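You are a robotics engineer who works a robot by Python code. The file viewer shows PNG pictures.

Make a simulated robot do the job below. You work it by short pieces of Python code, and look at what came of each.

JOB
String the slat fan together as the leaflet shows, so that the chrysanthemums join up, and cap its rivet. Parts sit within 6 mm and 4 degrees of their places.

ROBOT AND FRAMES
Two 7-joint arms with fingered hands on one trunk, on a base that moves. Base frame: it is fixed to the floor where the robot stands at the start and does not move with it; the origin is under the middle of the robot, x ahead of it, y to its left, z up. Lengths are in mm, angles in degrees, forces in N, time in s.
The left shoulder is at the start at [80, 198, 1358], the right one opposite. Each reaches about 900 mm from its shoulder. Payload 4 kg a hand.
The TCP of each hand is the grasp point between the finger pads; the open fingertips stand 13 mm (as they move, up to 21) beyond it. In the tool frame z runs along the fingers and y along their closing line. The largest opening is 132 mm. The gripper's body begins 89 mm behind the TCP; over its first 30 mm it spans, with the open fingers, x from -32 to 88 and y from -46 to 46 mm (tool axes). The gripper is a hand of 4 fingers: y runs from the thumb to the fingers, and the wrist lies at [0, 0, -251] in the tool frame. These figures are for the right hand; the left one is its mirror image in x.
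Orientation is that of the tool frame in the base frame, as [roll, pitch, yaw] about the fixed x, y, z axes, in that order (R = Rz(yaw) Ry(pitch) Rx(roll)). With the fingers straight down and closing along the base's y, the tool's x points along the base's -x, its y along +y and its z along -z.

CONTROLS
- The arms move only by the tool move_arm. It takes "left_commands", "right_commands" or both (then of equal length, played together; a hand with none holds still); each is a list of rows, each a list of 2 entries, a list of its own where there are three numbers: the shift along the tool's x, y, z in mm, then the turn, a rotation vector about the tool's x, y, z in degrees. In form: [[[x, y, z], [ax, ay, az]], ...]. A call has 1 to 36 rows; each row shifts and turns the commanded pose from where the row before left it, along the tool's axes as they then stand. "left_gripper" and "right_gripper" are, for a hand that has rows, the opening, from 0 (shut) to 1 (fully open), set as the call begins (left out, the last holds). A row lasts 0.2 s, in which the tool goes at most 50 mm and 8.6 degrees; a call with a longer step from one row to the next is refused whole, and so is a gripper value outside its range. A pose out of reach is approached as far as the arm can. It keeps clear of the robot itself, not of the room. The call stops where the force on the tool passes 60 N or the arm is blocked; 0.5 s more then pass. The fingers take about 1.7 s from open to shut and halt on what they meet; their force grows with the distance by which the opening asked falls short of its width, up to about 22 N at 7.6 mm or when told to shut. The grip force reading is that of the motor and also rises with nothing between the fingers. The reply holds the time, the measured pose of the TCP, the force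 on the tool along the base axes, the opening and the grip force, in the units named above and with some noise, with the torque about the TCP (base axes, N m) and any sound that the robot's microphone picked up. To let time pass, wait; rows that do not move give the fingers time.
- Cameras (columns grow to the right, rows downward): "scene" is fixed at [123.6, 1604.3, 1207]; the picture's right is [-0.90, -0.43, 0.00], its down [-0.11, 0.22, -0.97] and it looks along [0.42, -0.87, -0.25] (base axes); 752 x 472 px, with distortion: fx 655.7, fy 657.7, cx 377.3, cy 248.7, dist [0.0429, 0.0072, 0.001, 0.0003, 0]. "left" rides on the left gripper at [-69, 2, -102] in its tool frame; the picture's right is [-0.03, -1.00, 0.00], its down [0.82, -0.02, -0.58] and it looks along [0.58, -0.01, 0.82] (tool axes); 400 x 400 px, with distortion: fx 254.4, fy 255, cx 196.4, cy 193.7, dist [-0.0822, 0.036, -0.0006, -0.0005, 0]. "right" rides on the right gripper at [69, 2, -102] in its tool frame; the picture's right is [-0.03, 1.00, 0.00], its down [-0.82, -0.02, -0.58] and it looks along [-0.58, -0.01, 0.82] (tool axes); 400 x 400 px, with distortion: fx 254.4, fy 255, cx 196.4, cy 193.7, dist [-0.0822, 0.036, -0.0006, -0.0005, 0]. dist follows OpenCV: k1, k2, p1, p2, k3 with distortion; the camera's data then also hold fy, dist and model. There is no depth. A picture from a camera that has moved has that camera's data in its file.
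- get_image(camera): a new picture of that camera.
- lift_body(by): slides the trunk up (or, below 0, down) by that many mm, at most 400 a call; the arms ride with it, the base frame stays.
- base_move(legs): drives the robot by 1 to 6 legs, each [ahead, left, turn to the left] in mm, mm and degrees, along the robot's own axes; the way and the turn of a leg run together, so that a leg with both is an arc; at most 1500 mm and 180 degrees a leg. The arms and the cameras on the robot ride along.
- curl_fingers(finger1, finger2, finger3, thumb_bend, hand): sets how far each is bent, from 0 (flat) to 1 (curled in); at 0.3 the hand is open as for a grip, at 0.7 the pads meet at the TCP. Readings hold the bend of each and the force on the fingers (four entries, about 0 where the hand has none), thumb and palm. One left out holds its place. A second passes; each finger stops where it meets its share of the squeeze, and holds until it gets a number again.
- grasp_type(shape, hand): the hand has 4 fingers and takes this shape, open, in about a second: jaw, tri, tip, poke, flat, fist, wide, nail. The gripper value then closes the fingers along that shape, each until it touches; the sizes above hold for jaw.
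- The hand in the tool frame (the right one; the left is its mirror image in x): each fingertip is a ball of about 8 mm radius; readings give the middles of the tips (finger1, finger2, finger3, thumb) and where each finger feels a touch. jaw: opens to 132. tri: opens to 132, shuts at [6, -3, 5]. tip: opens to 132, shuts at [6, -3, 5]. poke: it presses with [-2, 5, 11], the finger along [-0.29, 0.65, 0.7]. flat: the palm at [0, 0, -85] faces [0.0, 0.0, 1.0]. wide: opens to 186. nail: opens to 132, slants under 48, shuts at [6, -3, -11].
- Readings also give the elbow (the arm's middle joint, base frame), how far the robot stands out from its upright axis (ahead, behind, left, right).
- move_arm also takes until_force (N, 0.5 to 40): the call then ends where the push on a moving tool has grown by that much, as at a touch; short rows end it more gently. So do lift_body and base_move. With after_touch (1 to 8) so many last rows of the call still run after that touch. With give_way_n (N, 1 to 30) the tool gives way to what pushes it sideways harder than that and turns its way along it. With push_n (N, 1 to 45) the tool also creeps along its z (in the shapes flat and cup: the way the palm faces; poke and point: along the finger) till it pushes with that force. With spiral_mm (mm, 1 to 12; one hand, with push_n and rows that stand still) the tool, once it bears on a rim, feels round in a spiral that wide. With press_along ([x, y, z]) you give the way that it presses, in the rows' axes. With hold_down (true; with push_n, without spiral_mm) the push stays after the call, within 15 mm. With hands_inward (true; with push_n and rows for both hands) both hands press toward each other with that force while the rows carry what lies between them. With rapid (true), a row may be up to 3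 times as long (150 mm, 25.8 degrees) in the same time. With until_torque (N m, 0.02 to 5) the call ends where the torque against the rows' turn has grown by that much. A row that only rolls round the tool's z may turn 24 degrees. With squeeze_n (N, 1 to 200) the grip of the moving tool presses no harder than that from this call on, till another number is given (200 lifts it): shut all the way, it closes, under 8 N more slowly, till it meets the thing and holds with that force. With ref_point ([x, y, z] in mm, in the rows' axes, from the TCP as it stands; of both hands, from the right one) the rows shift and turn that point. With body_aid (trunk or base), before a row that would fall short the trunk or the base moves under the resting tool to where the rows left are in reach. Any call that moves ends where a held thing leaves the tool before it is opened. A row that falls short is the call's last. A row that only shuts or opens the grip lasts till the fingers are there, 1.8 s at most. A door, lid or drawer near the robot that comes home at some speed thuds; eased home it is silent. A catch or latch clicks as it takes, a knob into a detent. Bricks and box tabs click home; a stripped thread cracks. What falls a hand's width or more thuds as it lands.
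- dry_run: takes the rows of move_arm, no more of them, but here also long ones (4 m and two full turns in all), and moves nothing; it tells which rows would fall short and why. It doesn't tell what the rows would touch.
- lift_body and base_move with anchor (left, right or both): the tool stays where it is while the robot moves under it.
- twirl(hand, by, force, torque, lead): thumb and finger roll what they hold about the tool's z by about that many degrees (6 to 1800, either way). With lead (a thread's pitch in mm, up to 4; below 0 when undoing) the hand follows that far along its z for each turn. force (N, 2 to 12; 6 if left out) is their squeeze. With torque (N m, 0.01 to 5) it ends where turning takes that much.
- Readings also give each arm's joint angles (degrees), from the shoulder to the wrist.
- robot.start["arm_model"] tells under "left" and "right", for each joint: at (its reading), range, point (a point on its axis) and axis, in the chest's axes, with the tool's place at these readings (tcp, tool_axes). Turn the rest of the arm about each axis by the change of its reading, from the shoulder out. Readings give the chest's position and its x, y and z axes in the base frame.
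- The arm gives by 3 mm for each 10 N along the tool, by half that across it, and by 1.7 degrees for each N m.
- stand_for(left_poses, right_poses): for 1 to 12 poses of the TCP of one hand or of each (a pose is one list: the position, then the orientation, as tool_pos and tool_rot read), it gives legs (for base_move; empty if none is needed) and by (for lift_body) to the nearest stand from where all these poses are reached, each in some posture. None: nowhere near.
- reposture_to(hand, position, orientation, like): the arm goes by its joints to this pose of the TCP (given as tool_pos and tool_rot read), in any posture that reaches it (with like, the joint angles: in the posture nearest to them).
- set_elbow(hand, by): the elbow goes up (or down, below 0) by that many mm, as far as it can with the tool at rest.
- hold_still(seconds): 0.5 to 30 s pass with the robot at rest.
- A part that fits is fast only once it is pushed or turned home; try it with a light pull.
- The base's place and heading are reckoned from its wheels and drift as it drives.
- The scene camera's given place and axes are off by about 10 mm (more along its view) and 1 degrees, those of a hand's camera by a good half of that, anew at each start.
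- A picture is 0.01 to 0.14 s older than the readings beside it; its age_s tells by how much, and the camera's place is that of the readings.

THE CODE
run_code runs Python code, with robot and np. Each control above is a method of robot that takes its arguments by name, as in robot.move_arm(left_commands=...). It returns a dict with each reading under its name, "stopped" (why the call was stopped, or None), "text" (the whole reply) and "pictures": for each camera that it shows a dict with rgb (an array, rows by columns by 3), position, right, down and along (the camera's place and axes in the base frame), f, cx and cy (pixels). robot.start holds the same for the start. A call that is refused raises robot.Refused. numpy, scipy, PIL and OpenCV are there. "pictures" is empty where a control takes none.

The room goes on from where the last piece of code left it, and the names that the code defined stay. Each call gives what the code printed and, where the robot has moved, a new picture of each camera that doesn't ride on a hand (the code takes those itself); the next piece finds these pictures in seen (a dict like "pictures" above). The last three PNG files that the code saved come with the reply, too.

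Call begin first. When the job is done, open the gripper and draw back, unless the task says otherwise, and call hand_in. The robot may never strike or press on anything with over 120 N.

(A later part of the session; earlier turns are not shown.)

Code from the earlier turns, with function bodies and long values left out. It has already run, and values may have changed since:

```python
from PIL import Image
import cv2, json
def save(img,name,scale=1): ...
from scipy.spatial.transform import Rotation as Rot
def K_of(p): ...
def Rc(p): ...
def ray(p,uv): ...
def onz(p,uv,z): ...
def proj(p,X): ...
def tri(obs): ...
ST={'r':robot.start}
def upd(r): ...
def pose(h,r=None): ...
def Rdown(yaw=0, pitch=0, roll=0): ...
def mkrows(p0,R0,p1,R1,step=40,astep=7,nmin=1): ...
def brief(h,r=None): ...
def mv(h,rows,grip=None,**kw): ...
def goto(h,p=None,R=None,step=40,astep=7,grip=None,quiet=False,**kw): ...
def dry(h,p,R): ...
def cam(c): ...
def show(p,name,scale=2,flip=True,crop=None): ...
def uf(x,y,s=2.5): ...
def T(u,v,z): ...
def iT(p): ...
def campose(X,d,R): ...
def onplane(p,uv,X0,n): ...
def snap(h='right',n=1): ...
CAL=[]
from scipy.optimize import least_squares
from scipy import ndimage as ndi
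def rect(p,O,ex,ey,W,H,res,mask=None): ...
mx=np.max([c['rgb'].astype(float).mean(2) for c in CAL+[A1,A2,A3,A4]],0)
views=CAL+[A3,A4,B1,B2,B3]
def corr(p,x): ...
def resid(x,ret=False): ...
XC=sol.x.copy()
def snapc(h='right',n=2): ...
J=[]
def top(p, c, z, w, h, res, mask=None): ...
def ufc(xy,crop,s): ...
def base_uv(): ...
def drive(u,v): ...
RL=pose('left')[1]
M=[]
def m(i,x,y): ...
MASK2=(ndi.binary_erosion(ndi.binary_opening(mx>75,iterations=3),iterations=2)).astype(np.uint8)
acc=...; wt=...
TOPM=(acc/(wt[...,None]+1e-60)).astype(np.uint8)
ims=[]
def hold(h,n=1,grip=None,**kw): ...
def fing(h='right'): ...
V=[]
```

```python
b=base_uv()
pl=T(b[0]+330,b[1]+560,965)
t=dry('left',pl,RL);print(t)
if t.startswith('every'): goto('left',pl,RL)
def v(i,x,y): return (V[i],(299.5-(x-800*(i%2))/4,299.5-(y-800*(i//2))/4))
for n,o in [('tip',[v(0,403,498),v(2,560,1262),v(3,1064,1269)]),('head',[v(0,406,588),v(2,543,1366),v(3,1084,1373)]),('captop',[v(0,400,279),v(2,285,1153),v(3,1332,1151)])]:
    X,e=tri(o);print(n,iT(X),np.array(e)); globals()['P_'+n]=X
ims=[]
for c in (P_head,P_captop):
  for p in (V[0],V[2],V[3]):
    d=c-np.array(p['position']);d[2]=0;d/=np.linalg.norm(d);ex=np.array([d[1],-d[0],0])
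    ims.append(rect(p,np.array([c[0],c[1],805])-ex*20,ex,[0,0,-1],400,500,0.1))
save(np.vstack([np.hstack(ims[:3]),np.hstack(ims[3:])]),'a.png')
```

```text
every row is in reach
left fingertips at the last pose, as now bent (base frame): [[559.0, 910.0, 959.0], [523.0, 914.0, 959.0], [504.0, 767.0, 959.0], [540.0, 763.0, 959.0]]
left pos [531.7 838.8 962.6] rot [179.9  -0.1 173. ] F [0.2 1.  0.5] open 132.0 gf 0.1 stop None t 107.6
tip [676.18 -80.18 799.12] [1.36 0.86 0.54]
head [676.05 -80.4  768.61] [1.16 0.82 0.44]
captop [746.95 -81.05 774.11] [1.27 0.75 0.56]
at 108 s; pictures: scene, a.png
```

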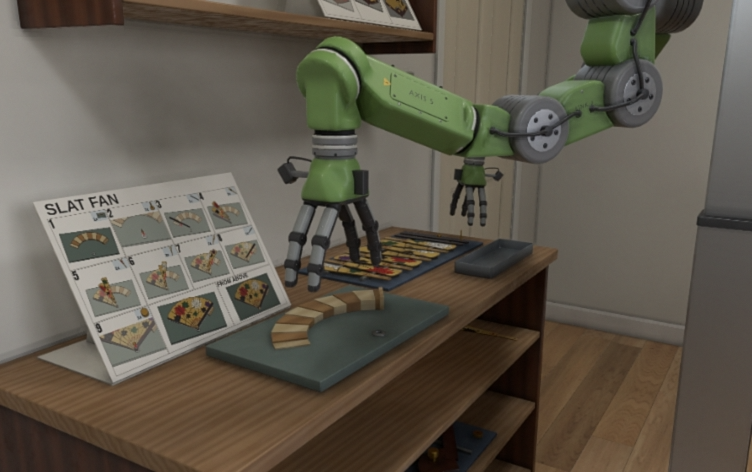

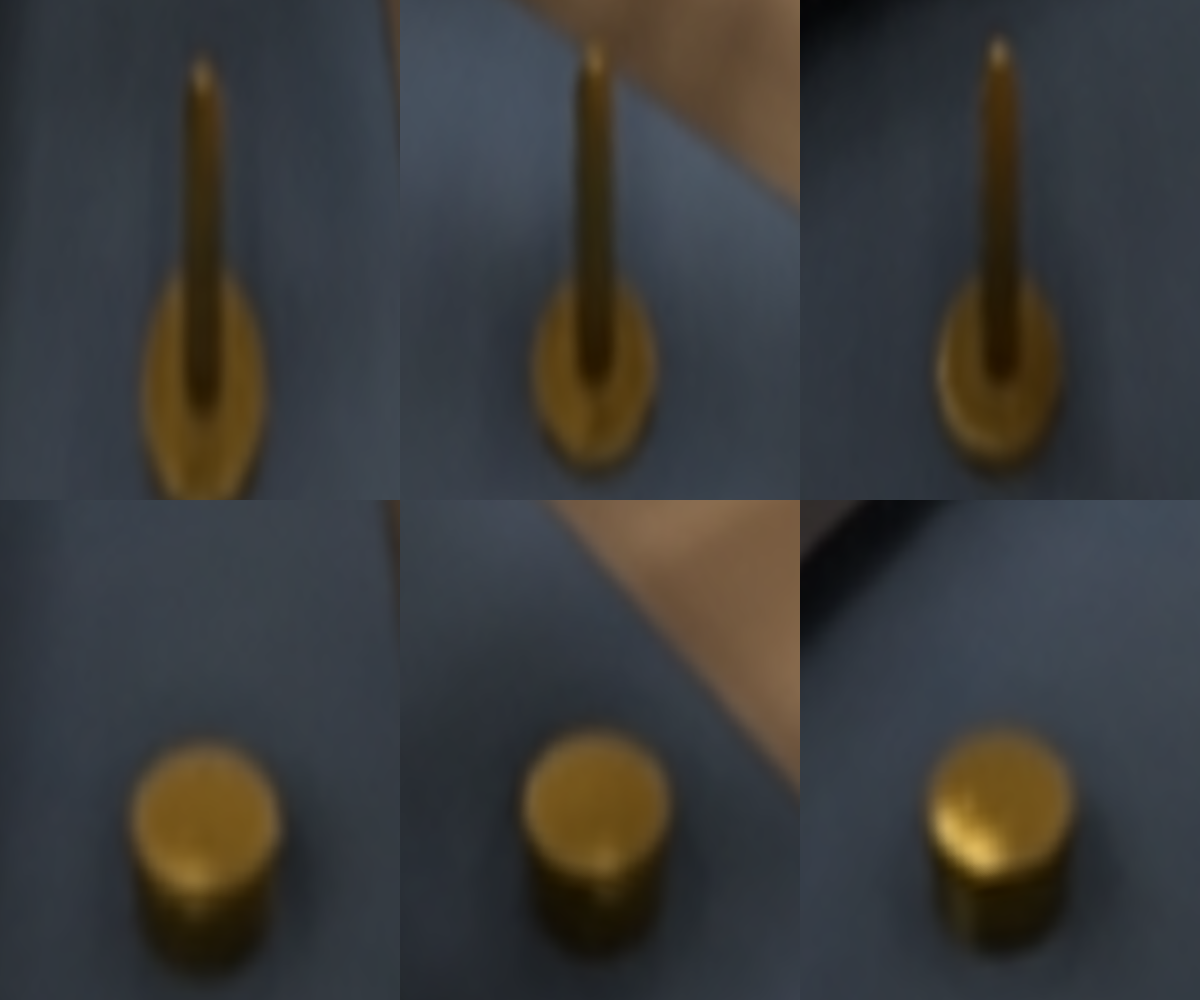

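```python
def tool2w(p,q): return p['tp']+p['tR'].apply(q)
def w2tool(p,X): return p['tR'].inv().apply(np.array(X)-p['tp'])
def overlay(p,name,crop=(120,70,280,230),s=6,balls=True,pts=(),circs=(),lines=(),gam=1.0,ret=False):
    im=p['rgb'][crop[1]:crop[3],crop[0]:crop[2]][::-1,::-1]
    im=(255*(im/255.)**gam).astype(np.uint8)
    im=np.ascontiguousarray(np.array(Image.fromarray(im).resize((im.shape[1]*s,im.shape[0]*s),Image.BICUBIC)))
    f=lambda X:(np.c_[crop[2]-0.5-proj(p,X)[:,0],crop[3]-0.5-proj(p,X)[:,1]]*s)
    th=np.linspace(0,2*np.pi,60)
    if balls:
        for t in p['tips']:
            c=tool2w(p,t);d=c-p['position'];d/=np.linalg.norm(d);a=np.cross(d,[0,0,1.]);a/=np.linalg.norm(a);b=np.cross(d,a)
            cv2.polylines(im,[f(c+8*(np.outer(np.cos(th),a)+np.outer(np.sin(th),b))).round().astype(np.int32)],True,(0,255,255),1)
    for c,r in circs:
        cv2.polylines(im,[f(np.array(c)+r*np.c_[np.cos(th),np.sin(th),0*th]).round().astype(np.int32)],True,(0,255,0),1)
    for L in lines:
        cv2.polylines(im,[f(L).round().astype(np.int32)],False,(255,0,255),1)
    for X in pts:
        cv2.drawMarker(im,tuple(int(round(a)) for a in f(X)[0]),(255,0,0),cv2.MARKER_CROSS,10,1)
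    if ret: return im
    save(im,name)
R=Rdown(-7,0)
riv=np.r_[P_head[:2],0]
goto('right',T(694,-80,850),R)
goto('right',riv+[0,0,815]-R.apply([18,0,5]),R,grip=0.12,step=15)
p=snapc(n=3);brief('right');fing()
print(w2tool(p,P_tip),w2tool(p,P_head),w2tool(p,p['position']))
overlay(p,'a.png',pts=[P_tip,P_head],circs=[(P_head,6)],gam=0.6)
```

```text
right pos [ 680.2 -164.2  849. ] rot [-179.7    0.1  173.1] F [ 0.3 -0.3 -0.8] open 131.8 gf 0.2 stop None t 109.3
right pos [ 679.1 -164.9  820.5] rot [-180.    -0.1  172.6] F [-0.4  0.2  0. ] open 88.1 gf 0.0 stop None t 110.3
right pos [ 679.3 -164.9  820.4] rot [-179.9   -0.1  172.6] F [0.  0.5 0.3] open 48.8 gf 0.0 stop None t 110.8
shape jaw open 48.8 bend [0.57, 0.58, 0.59, 0.52] tips [[18.2, 28.9, 5.5], [-18.2, 28.0, 6.0], [-17.8, -25.4, 5.1], [18.2, -38.1, 5.9]] ff [0.1, 0.0, 0.0, 0.0, 0.0, 0.0] gf 0.0
[18.12  0.62 21.31] [18.2   0.45 51.82] [  69.58    0.8  -100.69]
at 111 s; pictures: scene, a.png
```

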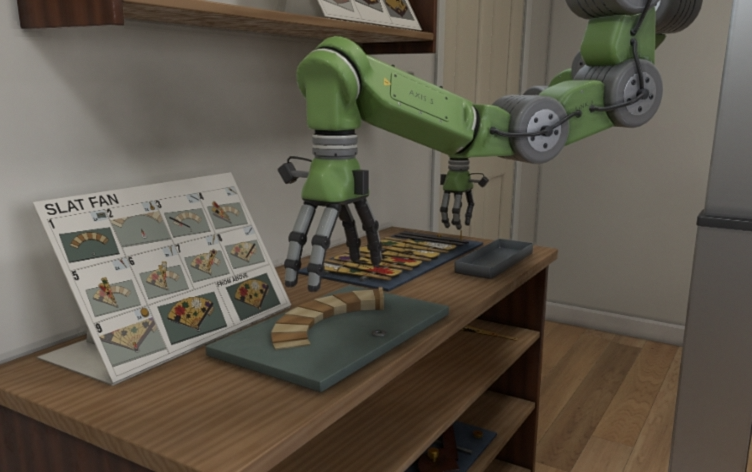

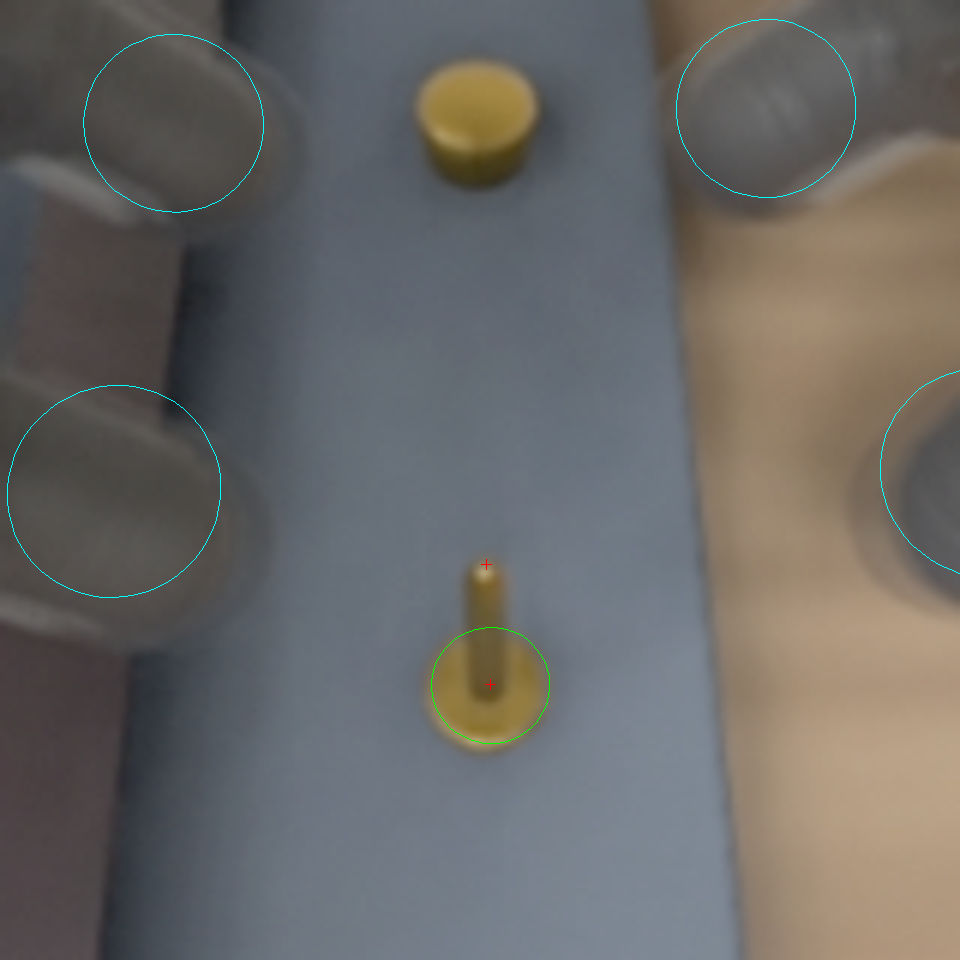

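```python
p=snapc(n=3);brief('right');fing()
overlay(p,'a.png',pts=[P_tip,P_head],circs=[(P_head,6)],gam=0.6,crop=(100,70,300,230))
```

```text
right pos [ 679.2 -164.9  820.5] rot [-179.9   -0.1  172.6] F [0.1 0.2 0.3] open 14.7 gf 0.1 stop None t 111.8
shape jaw open 14.7 bend [0.7, 0.7, 0.7, 0.65] tips [[17.9, 8.8, 3.1], [-18.1, 8.7, 3.1], [-17.3, -9.5, 3.4], [18.4, -14.6, 4.3]] ff [0.0, 0.0, 0.0, 0.0, 0.0, 0.0] gf 0.1
at 112 s; pictures: scene, a.png
```

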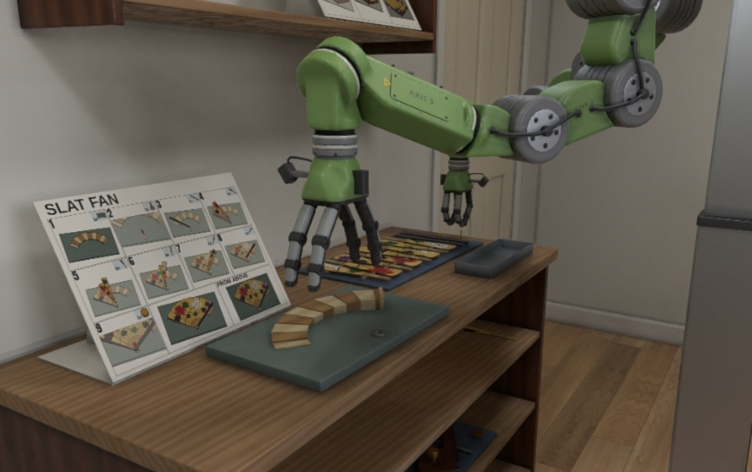

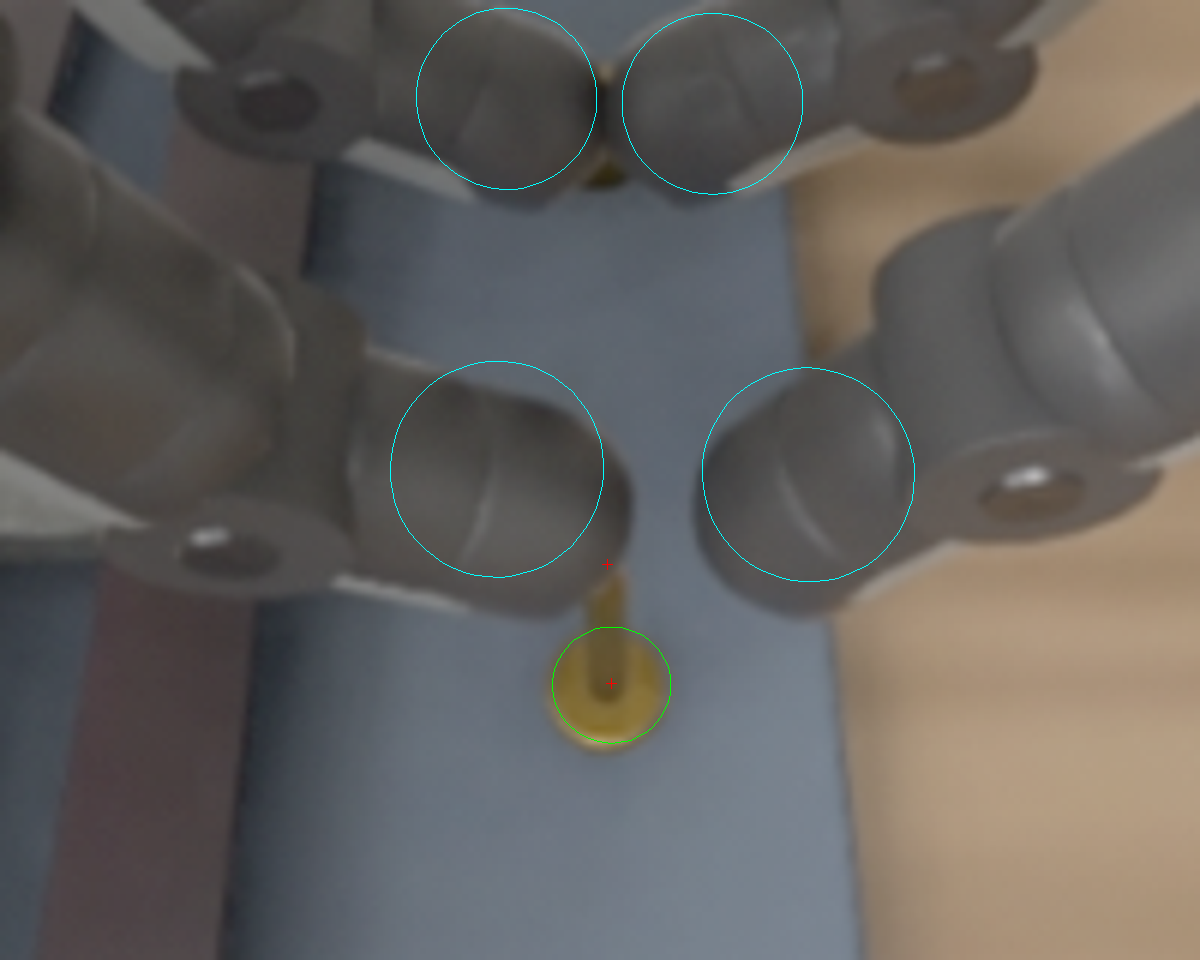

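```python
for i in range(2):
    upd(robot.hold_still(seconds=1)); fing()
for g in (0.25,0.17,0.12,0.08):
    hold('right',1,g); fing(); upd(robot.hold_still(seconds=1)); fing()
p=snapc(n=3)
overlay(p,'a.png',pts=[P_tip,P_head],circs=[(P_head,6)],gam=0.6,crop=(100,70,300,230))
```

```text
shape jaw open 15.7 bend [0.66, 0.65, 0.65, 0.65] tips [[17.9, 15.7, 5.6], [-18.1, 16.3, 4.4], [-18.4, -16.2, 5.4], [18.9, -16.0, 5.5]] ff [0.0, 0.1, 0.0, 0.0, 0.0, 0.0] gf 0.0
shape jaw open 15.7 bend [0.66, 0.65, 0.65, 0.65] tips [[17.9, 15.7, 5.6], [-18.1, 16.3, 4.4], [-18.4, -16.2, 5.4], [18.9, -16.0, 5.5]] ff [0.1, 0.0, 0.1, 0.1, 0.0, 0.0] gf 0.0
shape jaw open 33.2 bend [0.6, 0.6, 0.6, 0.6] tips [[18.4, 23.6, 4.9], [-18.0, 24.7, 5.7], [-17.6, -23.9, 5.3], [17.6, -24.7, 4.9]] ff [0.1, 0.0, 0.0, 0.0, 0.0, 0.0] gf 0.1
shape jaw open 33.3 bend [0.6, 0.6, 0.6, 0.6] tips [[18.4, 23.6, 4.9], [-18.0, 24.7, 5.7], [-17.6, -23.9, 5.3], [17.6, -24.7, 4.9]] ff [0.1, 0.1, 0.0, 0.0, 0.0, 0.1] gf 0.1
shape jaw open 22.6 bend [0.66, 0.66, 0.66, 0.63] tips [[17.3, 16.1, 4.1], [-18.1, 15.3, 4.0], [-18.1, -15.9, 3.8], [17.9, -16.9, 4.2]] ff [0.1, 0.0, 0.0, 0.0, 0.0, 0.1] gf 0.2
shape jaw open 22.7 bend [0.63, 0.64, 0.63, 0.63] tips [[18.7, 19.3, 4.3], [-17.4, 19.5, 5.0], [-18.6, -19.4, 5.1], [18.3, -19.3, 5.0]] ff [0.0, 0.0, 0.0, 0.1, 0.1, 0.1] gf 0.0
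shape jaw open 13.9 bend [0.65, 0.65, 0.65, 0.66] tips [[18.3, 15.1, 5.7], [-18.1, 16.1, 4.4], [-17.8, -16.3, 4.8], [18.0, -16.3, 5.3]] ff [0.0, 0.1, 0.0, 0.1, 0.1, 0.1] gf 0.0
shape jaw open 14.4 bend [0.65, 0.65, 0.65, 0.66] tips [[18.4, 15.4, 5.2], [-17.6, 16.4, 5.7], [-17.8, -16.3, 4.8], [17.5, -16.2, 6.4]] ff [0.1, 0.1, 0.0, 0.1, 0.0, 0.1] gf 0.0
shape jaw open 9.6 bend [0.72, 0.71, 0.72, 0.68] tips [[18.3, 6.1, 2.4], [-18.3, 6.3, 1.8], [-17.3, -6.1, 2.2], [17.1, -7.8, 3.0]] ff [0.1, 0.0, 0.1, 0.0, 0.0, 0.0] gf 0.2
shape jaw open 9.8 bend [0.67, 0.67, 0.67, 0.67] tips [[18.1, 13.0, 4.2], [-18.1, 12.8, 4.9], [-17.9, -13.7, 5.9], [18.9, -13.1, 6.4]] ff [0.0, 0.0, 0.0, 0.0, 0.0, 0.0] gf 0.1
at 122 s; pictures: scene, a.png
```

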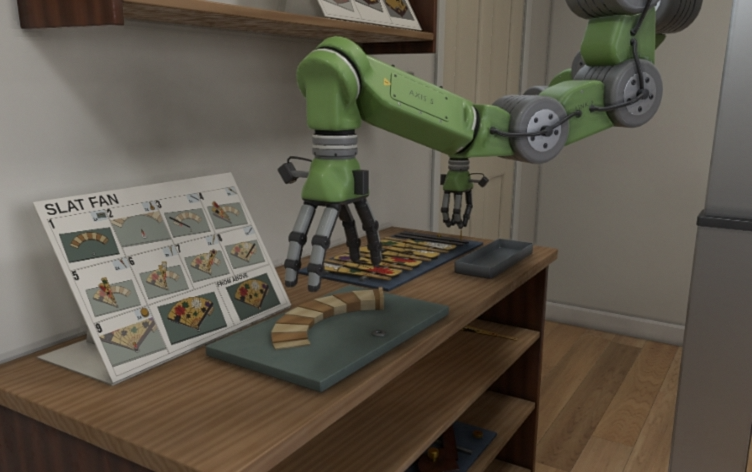

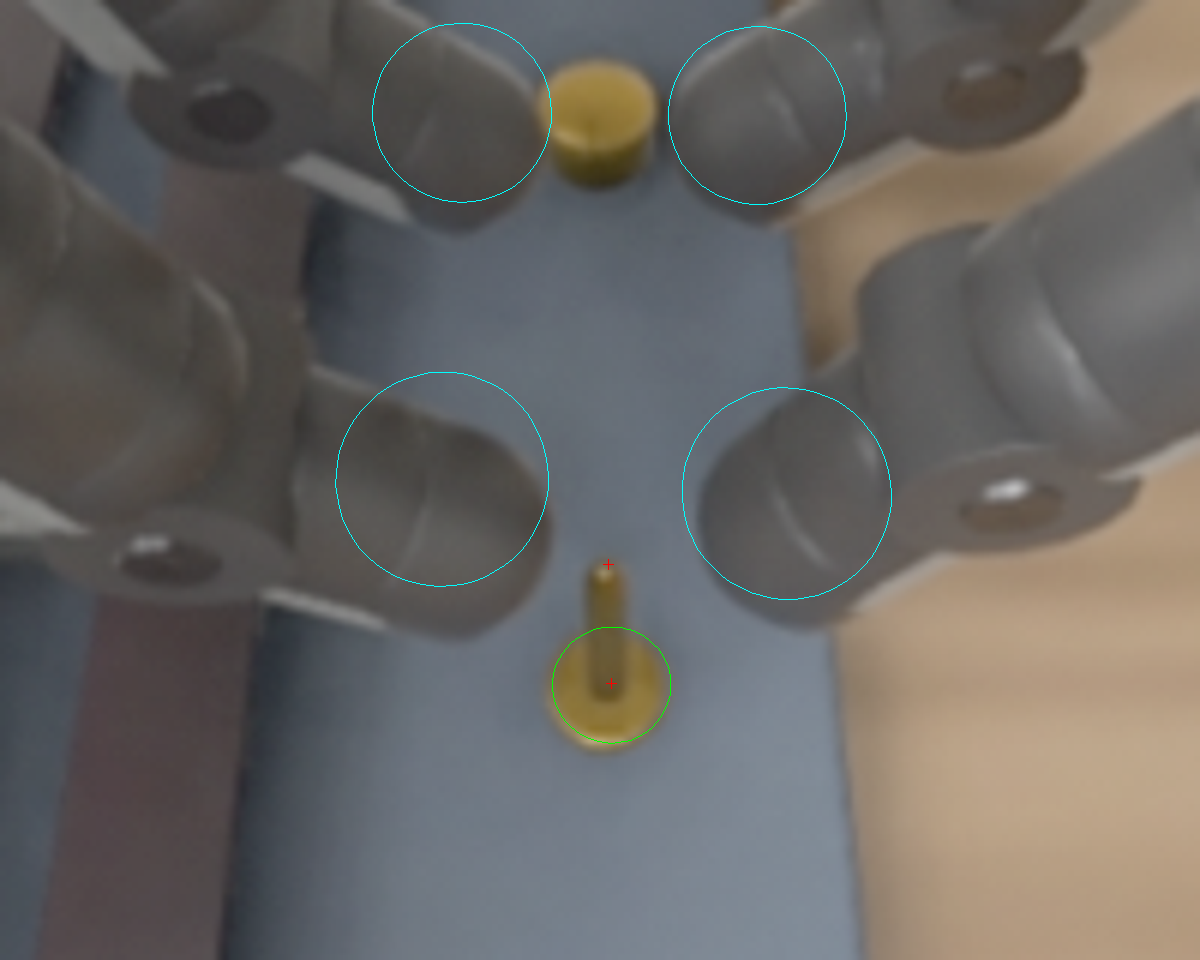

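```python
allp=CAL+J+M+V
Rn=np.array([[-0.03,1,0],[-0.82,-0.02,-0.58],[-0.58,-0.01,0.82]]).T
u_,_,vt=np.linalg.svd(Rn);Rn=Rot.from_matrix(u_@vt)
out=[]
for i,p in enumerate(allp):
    pos=np.array(p['position']);Rm=Rc(p)
    if i>=len(CAL):
        Rm=Rm@Rot.from_rotvec(np.radians(XC[3:])).as_matrix().T; pos=pos-Rm@XC[:3]
    rr=np.degrees((p['tR'].inv()*Rot.from_matrix(Rm)*Rn.inv()).as_rotvec())
    out.append(np.r_[w2tool(p,pos),rr]);print(out[-1],p['tp'])
out=np.array(out);print(out.mean(0),out.std(0))
```

```text
[  69.      2.06 -101.67    0.14   -0.05   -0.13] [751.5 675.6 909. ]
[  69.78    0.82 -101.86    0.06   -0.11    0.14] [744.6 722.7 916.7]
[  69.27    2.68 -103.18    0.09   -0.14    0.07] [739.7 748.7 912.1]
[  69.21    2.37 -101.39    0.01   -0.05    0.01] [731.3 595.4 882.1]
[  69.37    2.88 -101.6     0.09   -0.03    0.01] [722.  605.2 911.6]
[  68.55    2.88 -102.19    0.15   -0.04   -0.18] [737.1 632.4 932.8]
[  69.47    0.28 -102.47   -0.04   -0.06   -0.02] [763.4 673.8 938.2]
[  69.78    2.2  -102.12    0.18   -0.03    0.02] [715.2 617.6 910.4]
[  69.28    2.38 -103.32   -0.02   -0.13   -0.12] [729.3 740.9 910.2]
[  71.01    0.71 -103.24    0.13   -0.12   -0.03] [620.3 611.6 954.1]
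[  70.74    1.89 -103.34    0.08   -0.05   -0.09] [536.6 618.2 841.2]
[  69.34    2.17 -102.4    -0.04   -0.08    0.05] [567.7 617.1 861.3]
[  68.08    1.89 -102.5     0.14   -0.12   -0.06] [585.1 691.1 914.6]
[  70.2     1.84 -103.15    0.07   -0.06   -0.02] [566.1 539.2 914.9]
[  69.62    2.13 -101.29    0.1    -0.19   -0.1 ] [715.8 227.7 895. ]
[  68.8     2.08 -102.31    0.     -0.11   -0.04] [701.2 104.9 893.5]
[  68.99    1.39 -102.15    0.03    0.02    0.05] [687.2 -13.  893.8]
[  69.77    2.42 -102.03    0.17   -0.05   -0.07] [ 667.4 -111.7  868.1]
[  70.5     1.42 -103.47    0.2    -0.09   -0.06] [612.5 119.8 845.8]
[  69.27    1.78 -100.62    0.18   -0.04    0.1 ] [ 645.9 -160.5  834.3]
[  69.17    1.8  -100.72    0.18   -0.      0.08] [ 645.7 -160.6  834.3]
[  69.7     1.73 -102.98    0.06    0.05   -0.09] [ 666.3 -127.5  832.2]
[  69.7     2.71 -103.05    0.16   -0.07    0.04] [ 656.1 -196.   833.1]
[  69.5     1.94 -102.31    0.09   -0.07   -0.02] [0.66 0.66 0.82 0.07 0.05 0.08]
at 122 s; pictures: none, as the robot has not moved
```

```python
CN_p=out.mean(0)[:3]; CN_R=Rot.from_rotvec(np.radians(out.mean(0)[3:]))*Rn
def fuse(p,w=0.5):
    # nominal camera pose from both sources
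    Ra=Rot.from_matrix(Rc(p));pa=np.array(p['position'],float)
    Rb=p['tR']*CN_R;pb=p['tp']+p['tR'].apply(CN_p)
    R=Ra*Rot.from_rotvec(w*(Ra.inv()*Rb).as_rotvec());q=dict(p)
    q['position']=pa+w*(pb-pa);q['right'],q['down'],q['along']=R.as_matrix().T
    return q
v0=list(views)
for w in (0,0.5,1):
    views=[fuse(p,w) if 'tp' in p else p for p in v0]
    s_=least_squares(resid,XC,loss='soft_l1',f_scale=0.5)
    rr,_=resid(s_.x,True)
    print(w,s_.x,np.concatenate(rr[:9]).std())
views=v0
```

```text
0 [-0.54  0.26  2.38 -0.41 -0.03  0.12] 0.7207310413309429
0.5 [-0.84  1.31  2.42 -0.4  -0.01  0.11] 0.5337289107829104
1 [-0.75  1.83  2.38 -0.4   0.02  0.08] 0.5622458124330306
at 122 s; pictures: none, as the robot has not moved
```

```python
XC=np.array([-0.82,1.5,2.4,-0.40,0,0.10])
CT_p=CN_p+CN_R.apply(XC[:3]);CT_R=CN_R*Rot.from_rotvec(np.radians(XC[3:]));print(CT_p)
def snapc(h='right',n=2):
    p=snap(h,n)
    if h!='right': return p
    q=corr(fuse(p,0.6),XC)
    q['rp'],q['rR']=p['tp'],p['tR']
    q['tR']=Rot.from_matrix(Rc(q))*CT_R.inv();q['tp']=q['position']-q['tR'].apply(CT_p)
    return q
p=snapc(n=3)
def px(p,x,y,crop,s): return ufc((x,y),crop,s)
cr=(100,70,300,230)
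Hd=onz(p,px(p,605,688,cr,6),768.6);Tp=onz(p,px(p,604,568,cr,6),799.2)
print(w2tool(p,Hd),w2tool(p,Tp))
p['tips']=np.array([[18,13,5],[-18,13,5],[-18,-13,5],[18,-13,5.]])
overlay(p,'a.png',pts=[Tp,Hd],circs=[(Hd,6)],gam=0.6,crop=cr)
```

```text
[  66.91    1.05 -101.22]
[15.84  1.23 51.9 ] [15.67  1.04 21.3 ]
at 122 s; pictures: scene, a.png
```

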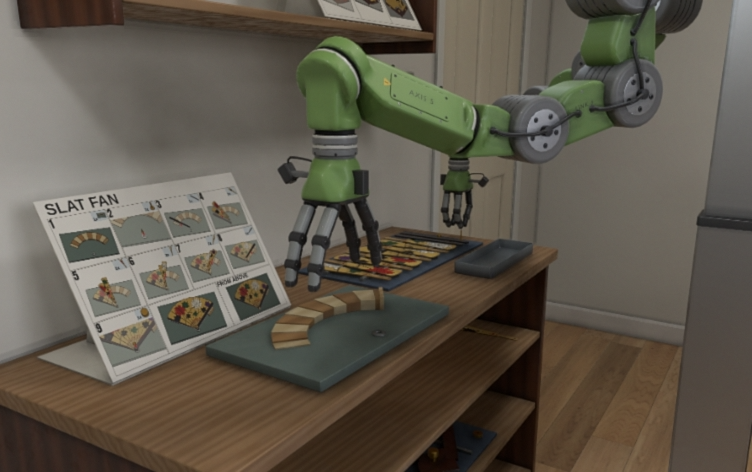

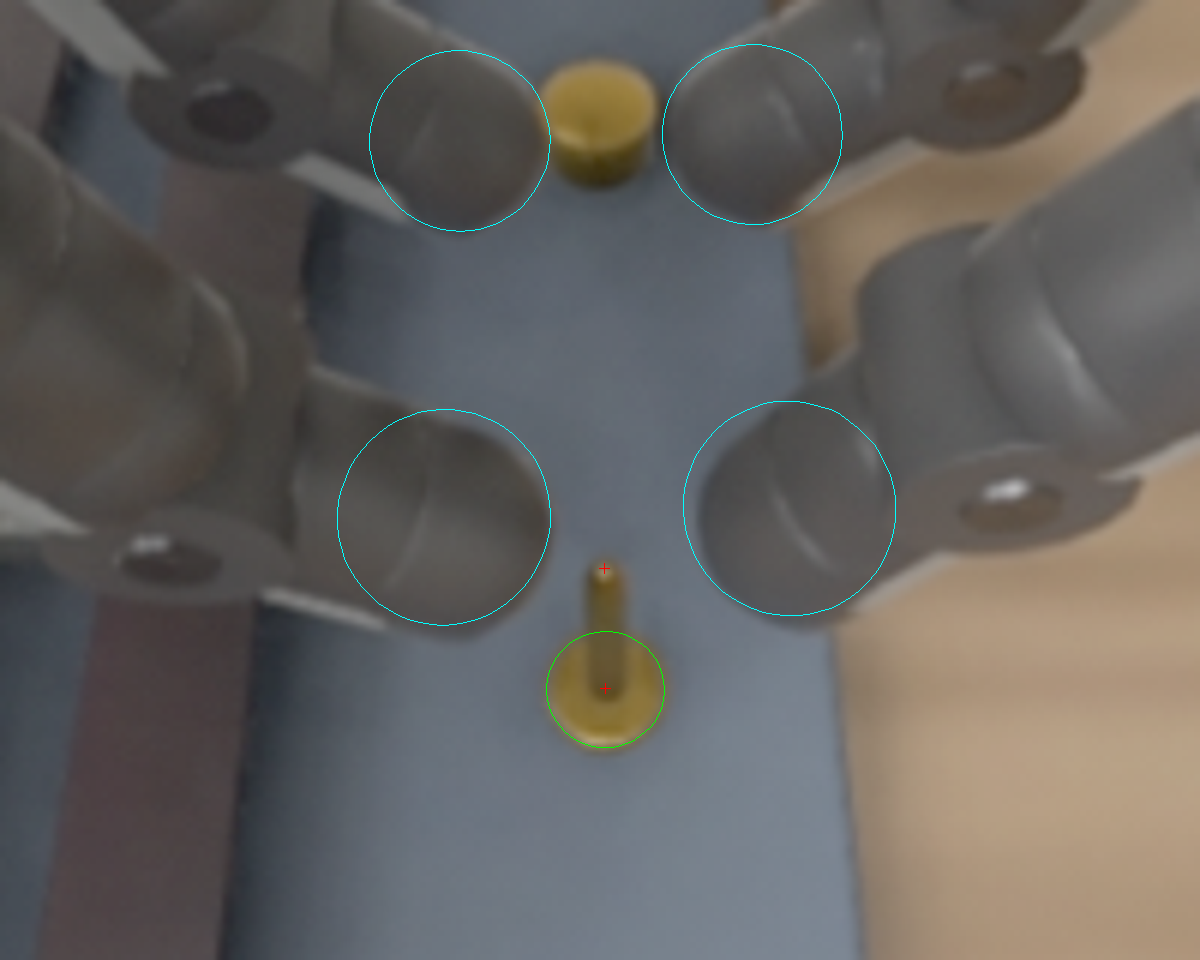

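```python
def rel(h,d,rv=(0,0,0),step=10,grip=None,n=None,**kw):
    d=np.array(d,float);rv=np.array(rv,float)
    n=n or max(1,int(np.ceil(max(np.linalg.norm(d)/step,np.linalg.norm(rv)/6))))
    return mv(h,[[(d/n).tolist(),(rv/n).tolist()]]*n,grip,**kw)
rel('right',[-2.8,1.7,0]); rel('right',[0,0,16],step=6)
p=snapc(n=3);brief('right');fing()
print(w2tool(p,Hd))
overlay(p,'a.png',pts=[Tp,Hd],circs=[(Hd,6)],gam=0.6,crop=cr)
```

```text
right pos [ 680.3 -163.9  805.7] rot [-180.    -0.1  172.6] F [-0.5 -0.3  0.6] open 9.8 gf 0.0 stop None t 124.5
shape jaw open 9.8 bend [0.67, 0.67, 0.67, 0.67] tips [[18.1, 13.0, 4.2], [-18.1, 12.8, 4.9], [-17.9, -13.7, 5.9], [18.9, -13.1, 6.4]] ff [0.0, 0.0, 0.0, 0.0, 0.0, 0.0] gf 0.0
[17.5  -0.02 36.86]
at 124 s; pictures: scene, a.png
```

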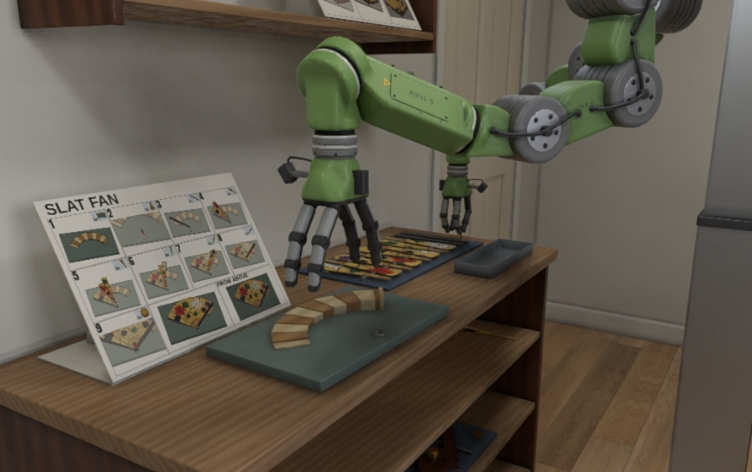

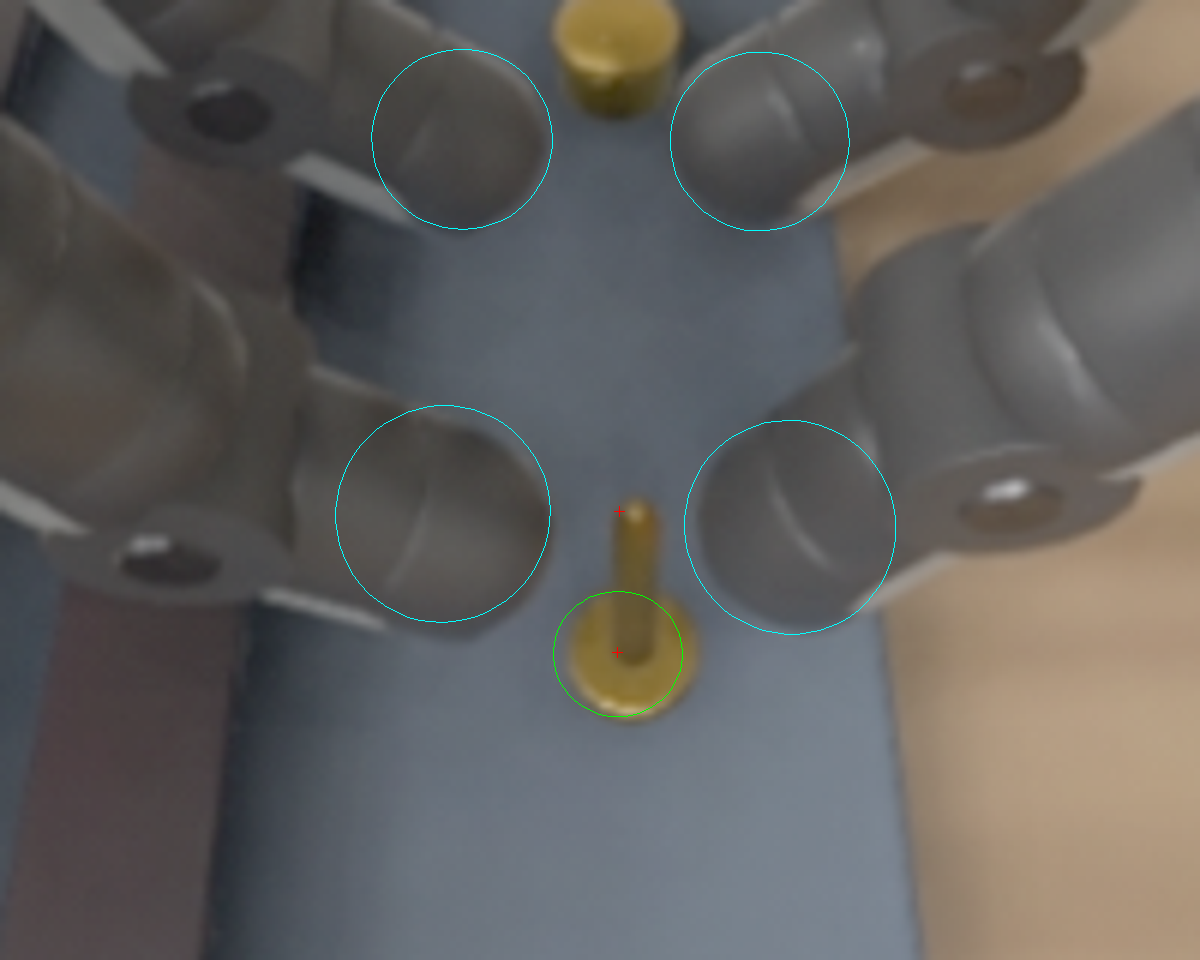

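```python
rel('right',[-0.8,-0.6,11],step=5)
p=snapc(n=3);brief('right')
a=overlay(p,'a.png',gam=0.6,crop=(140,80,260,200),ret=True,balls=False)
r=hold('right',1,0.0,squeeze_n=6); upd(robot.hold_still(seconds=1))
p=snapc(n=3);brief('right');fing()
b=overlay(p,'a.png',gam=0.6,crop=(140,80,260,200),ret=True,balls=False)
save(np.hstack([a,b]),'a.png');print(r['text'][-900:])
```

```text
right pos [ 681.4 -164.1  793.9] rot [-179.9   -0.1  172.6] F [-0.2 -0.5  0.1] open 9.8 gf 0.0 stop None t 126.2
right pos [ 681.6 -162.5  793.4] rot [-180.    -0.1  172.6] F [ 0.   0.1 -0.2] open 0.0 gf 5.3 stop None t 128.6
shape jaw open 0.0 bend [0.7, 0.71, 0.71, 0.7] tips [[18.1, 7.6, 5.0], [-18.2, 6.0, 3.8], [-18.6, -5.6, 4.0], [17.9, -6.5, 4.4]] ff [5.6, 0.0, 0.0, 0.1, 5.7, 0.0] gf 5.3
3, -162.4, 793.1]
right_tool_rot: [-179.9, -0.1, 172.6]
right_wrist_force: [0.3, 0.2, 0.1]
right_mean force: [0.09, 0.12, 0.13]
right_torque: [0.04, 0.0, -0.02]
right_opening: 0.0
right_gripper_force: 6.2
right_shape: jaw
right_bend: [0.7, 0.71, 0.71, 0.7]
right_finger forces: [4.9, 0.0, 0.1, 0.1, 4.9, 0.1]
right_fingertips: [[18.1, 7.6, 5.0], [-18.2, 6.0, 3.8], [-18.6, -5.6, 4.0], [17.9, -6.5, 4.4]]
right_touch: [[19.9, 2.2, 5.0], -, -, [19.5, -1.6, 4.9]]
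right_joint angles: [22.7, 53.6, -4.9, 23.6, 154.9, 85.8, 42.6]
right_elbow: [438.5, -23.8, 1172.0]
right joints allow a turn about the tool's z of: [130.0, -210.0]
trunk travel left (down, up): [-765.0, 75.0]
robot x, y, heading: [135.3, 321.4, -7.0]
stands out: [665.0, 275.0, 644.0, 476.0]
chest position: [135.8, 322.6, 1355.6]
chest axes: [[0.9925, -0.1222, -0.0025], [0.1222, 0.9925, -0.0002], [0.0025, -0.0001, 1.0]]
stops so far: 1
at 129 s; pictures: scene, a.png
```

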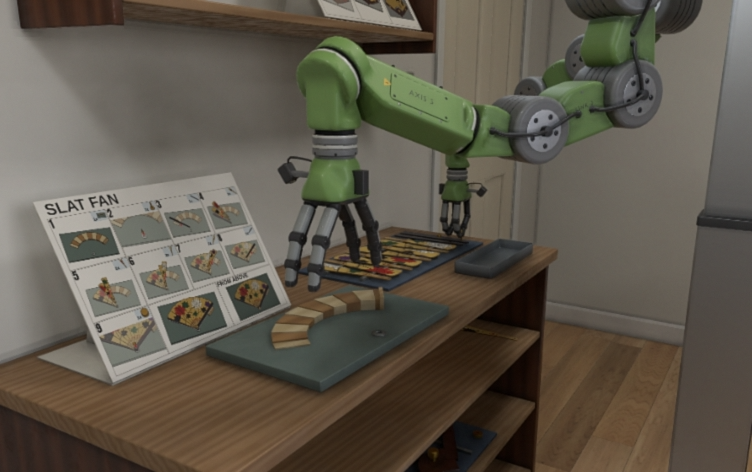

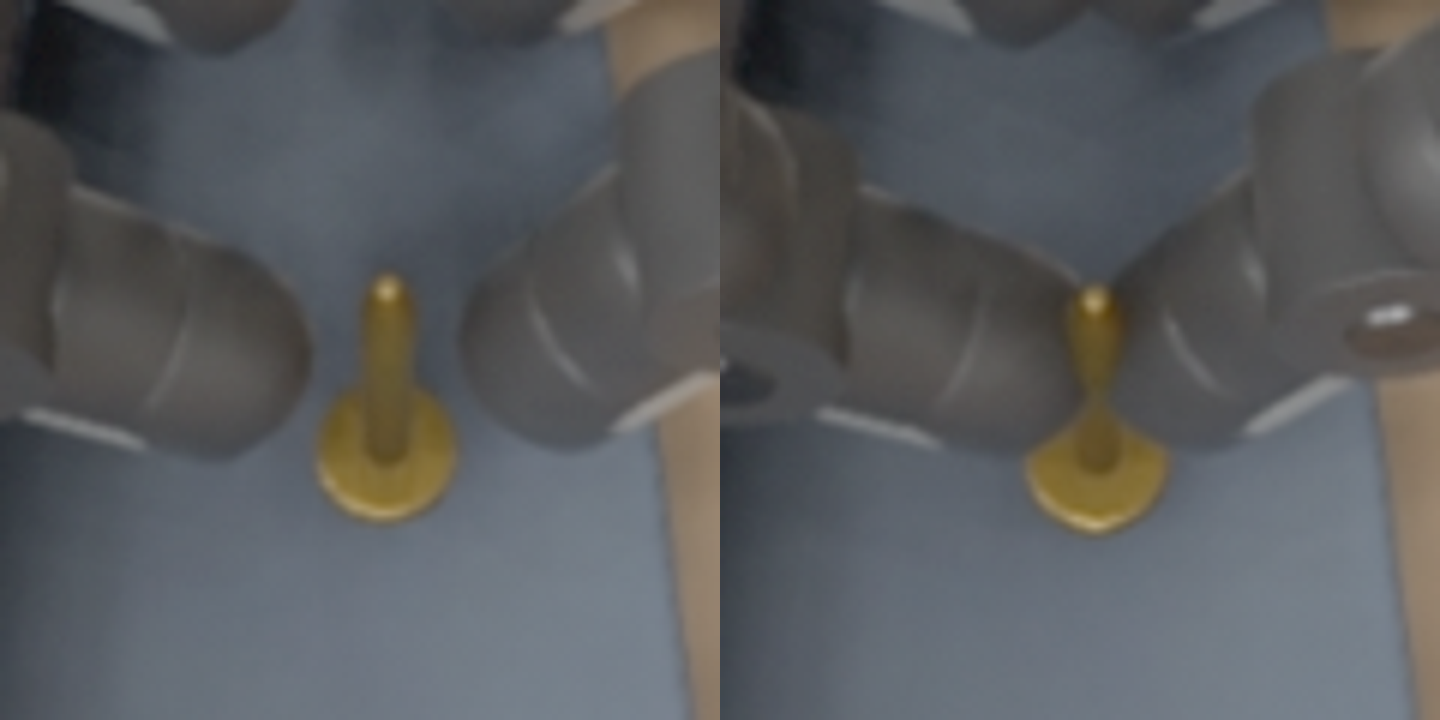

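```python
def fing(h='right'):
    r=ST['r'];print('shape',r[h+'_shape'],'open',r[h+'_opening'],'bend',r[h+'_bend'],'tips',r[h+'_fingertips'],'ff',r[h+'_finger forces'],'gf',r[h+'_gripper_force'],'touch',r.get(h+'_touch'))
PR0=p
rel('right',[0,0,-24],step=6)
p=snapc(n=3);brief('right');fing()
a=overlay(p,'a.png',gam=0.6,crop=(140,80,260,200),ret=True,balls=False)
rel('right',[0,0,-70],step=15)
p=snapc(n=3);brief('right');fing()
b=overlay(p,'a.png',gam=0.6,crop=(140,80,260,200),ret=True,balls=False)
save(np.hstack([a,b]),'a.png')
```

```text
right pos [ 682.1 -163.8  819.4] rot [-179.9   -0.1  172.6] F [-0.7  0.1  0.4] open 0.0 gf 6.1 stop None t 130.9
shape jaw open 0.0 bend [0.71, 0.71, 0.71, 0.7] tips [[18.5, 5.5, 3.7], [-18.2, 6.0, 3.8], [-18.6, -5.6, 4.0], [17.5, -5.0, 5.6]] ff [0.0, 0.0, 0.1, 0.0, 0.0, 0.0] gf 6.1 touch None
right pos [ 680.1 -164.9  887.6] rot [-180.    -0.1  172.6] F [0.6 0.8 0.5] open 0.0 gf 5.9 stop None t 132.8
shape jaw open 0.0 bend [0.71, 0.71, 0.71, 0.7] tips [[18.5, 5.5, 3.7], [-18.2, 6.0, 3.8], [-18.6, -5.6, 4.0], [17.5, -5.0, 5.6]] ff [0.1, 0.0, 0.0, 0.0, 0.0, 0.0] gf 5.9 touch None
at 133 s; pictures: scene, a.png
```

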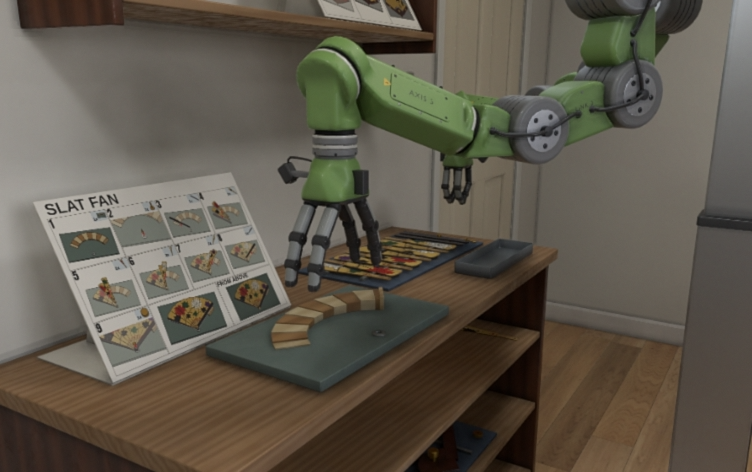

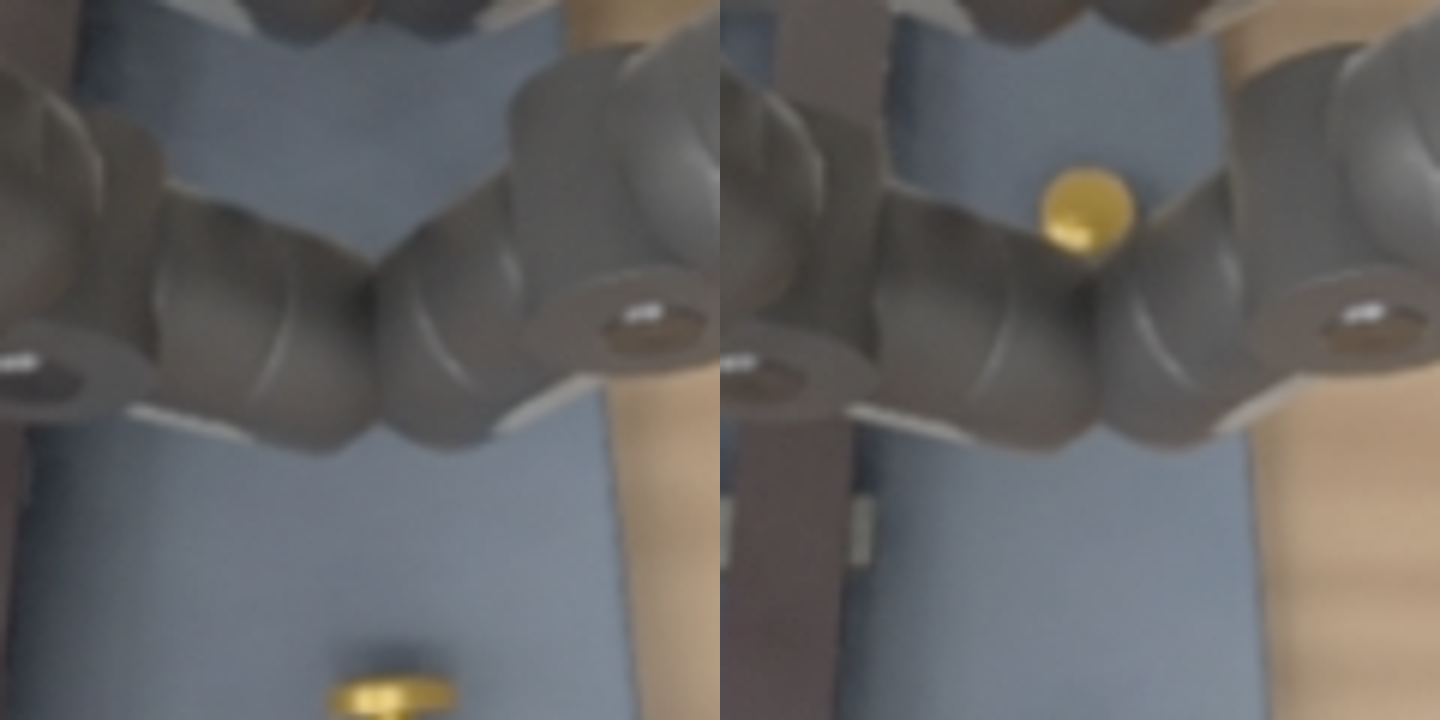

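```python
hold('right',1,0.6); upd(robot.hold_still(seconds=1))
goto('right',T(650,-80,850),Rdown(-7,0))
p=snapc(n=3);V1=p
show(p,'a.png',3)
```

```text
right pos [ 637.3 -158.2  851.1] rot [180.    0.3 173.3] F [-0.3  0.2 -0.6] open 78.7 gf 0.0 stop None t 135.7
at 136 s; pictures: scene, a.png
```

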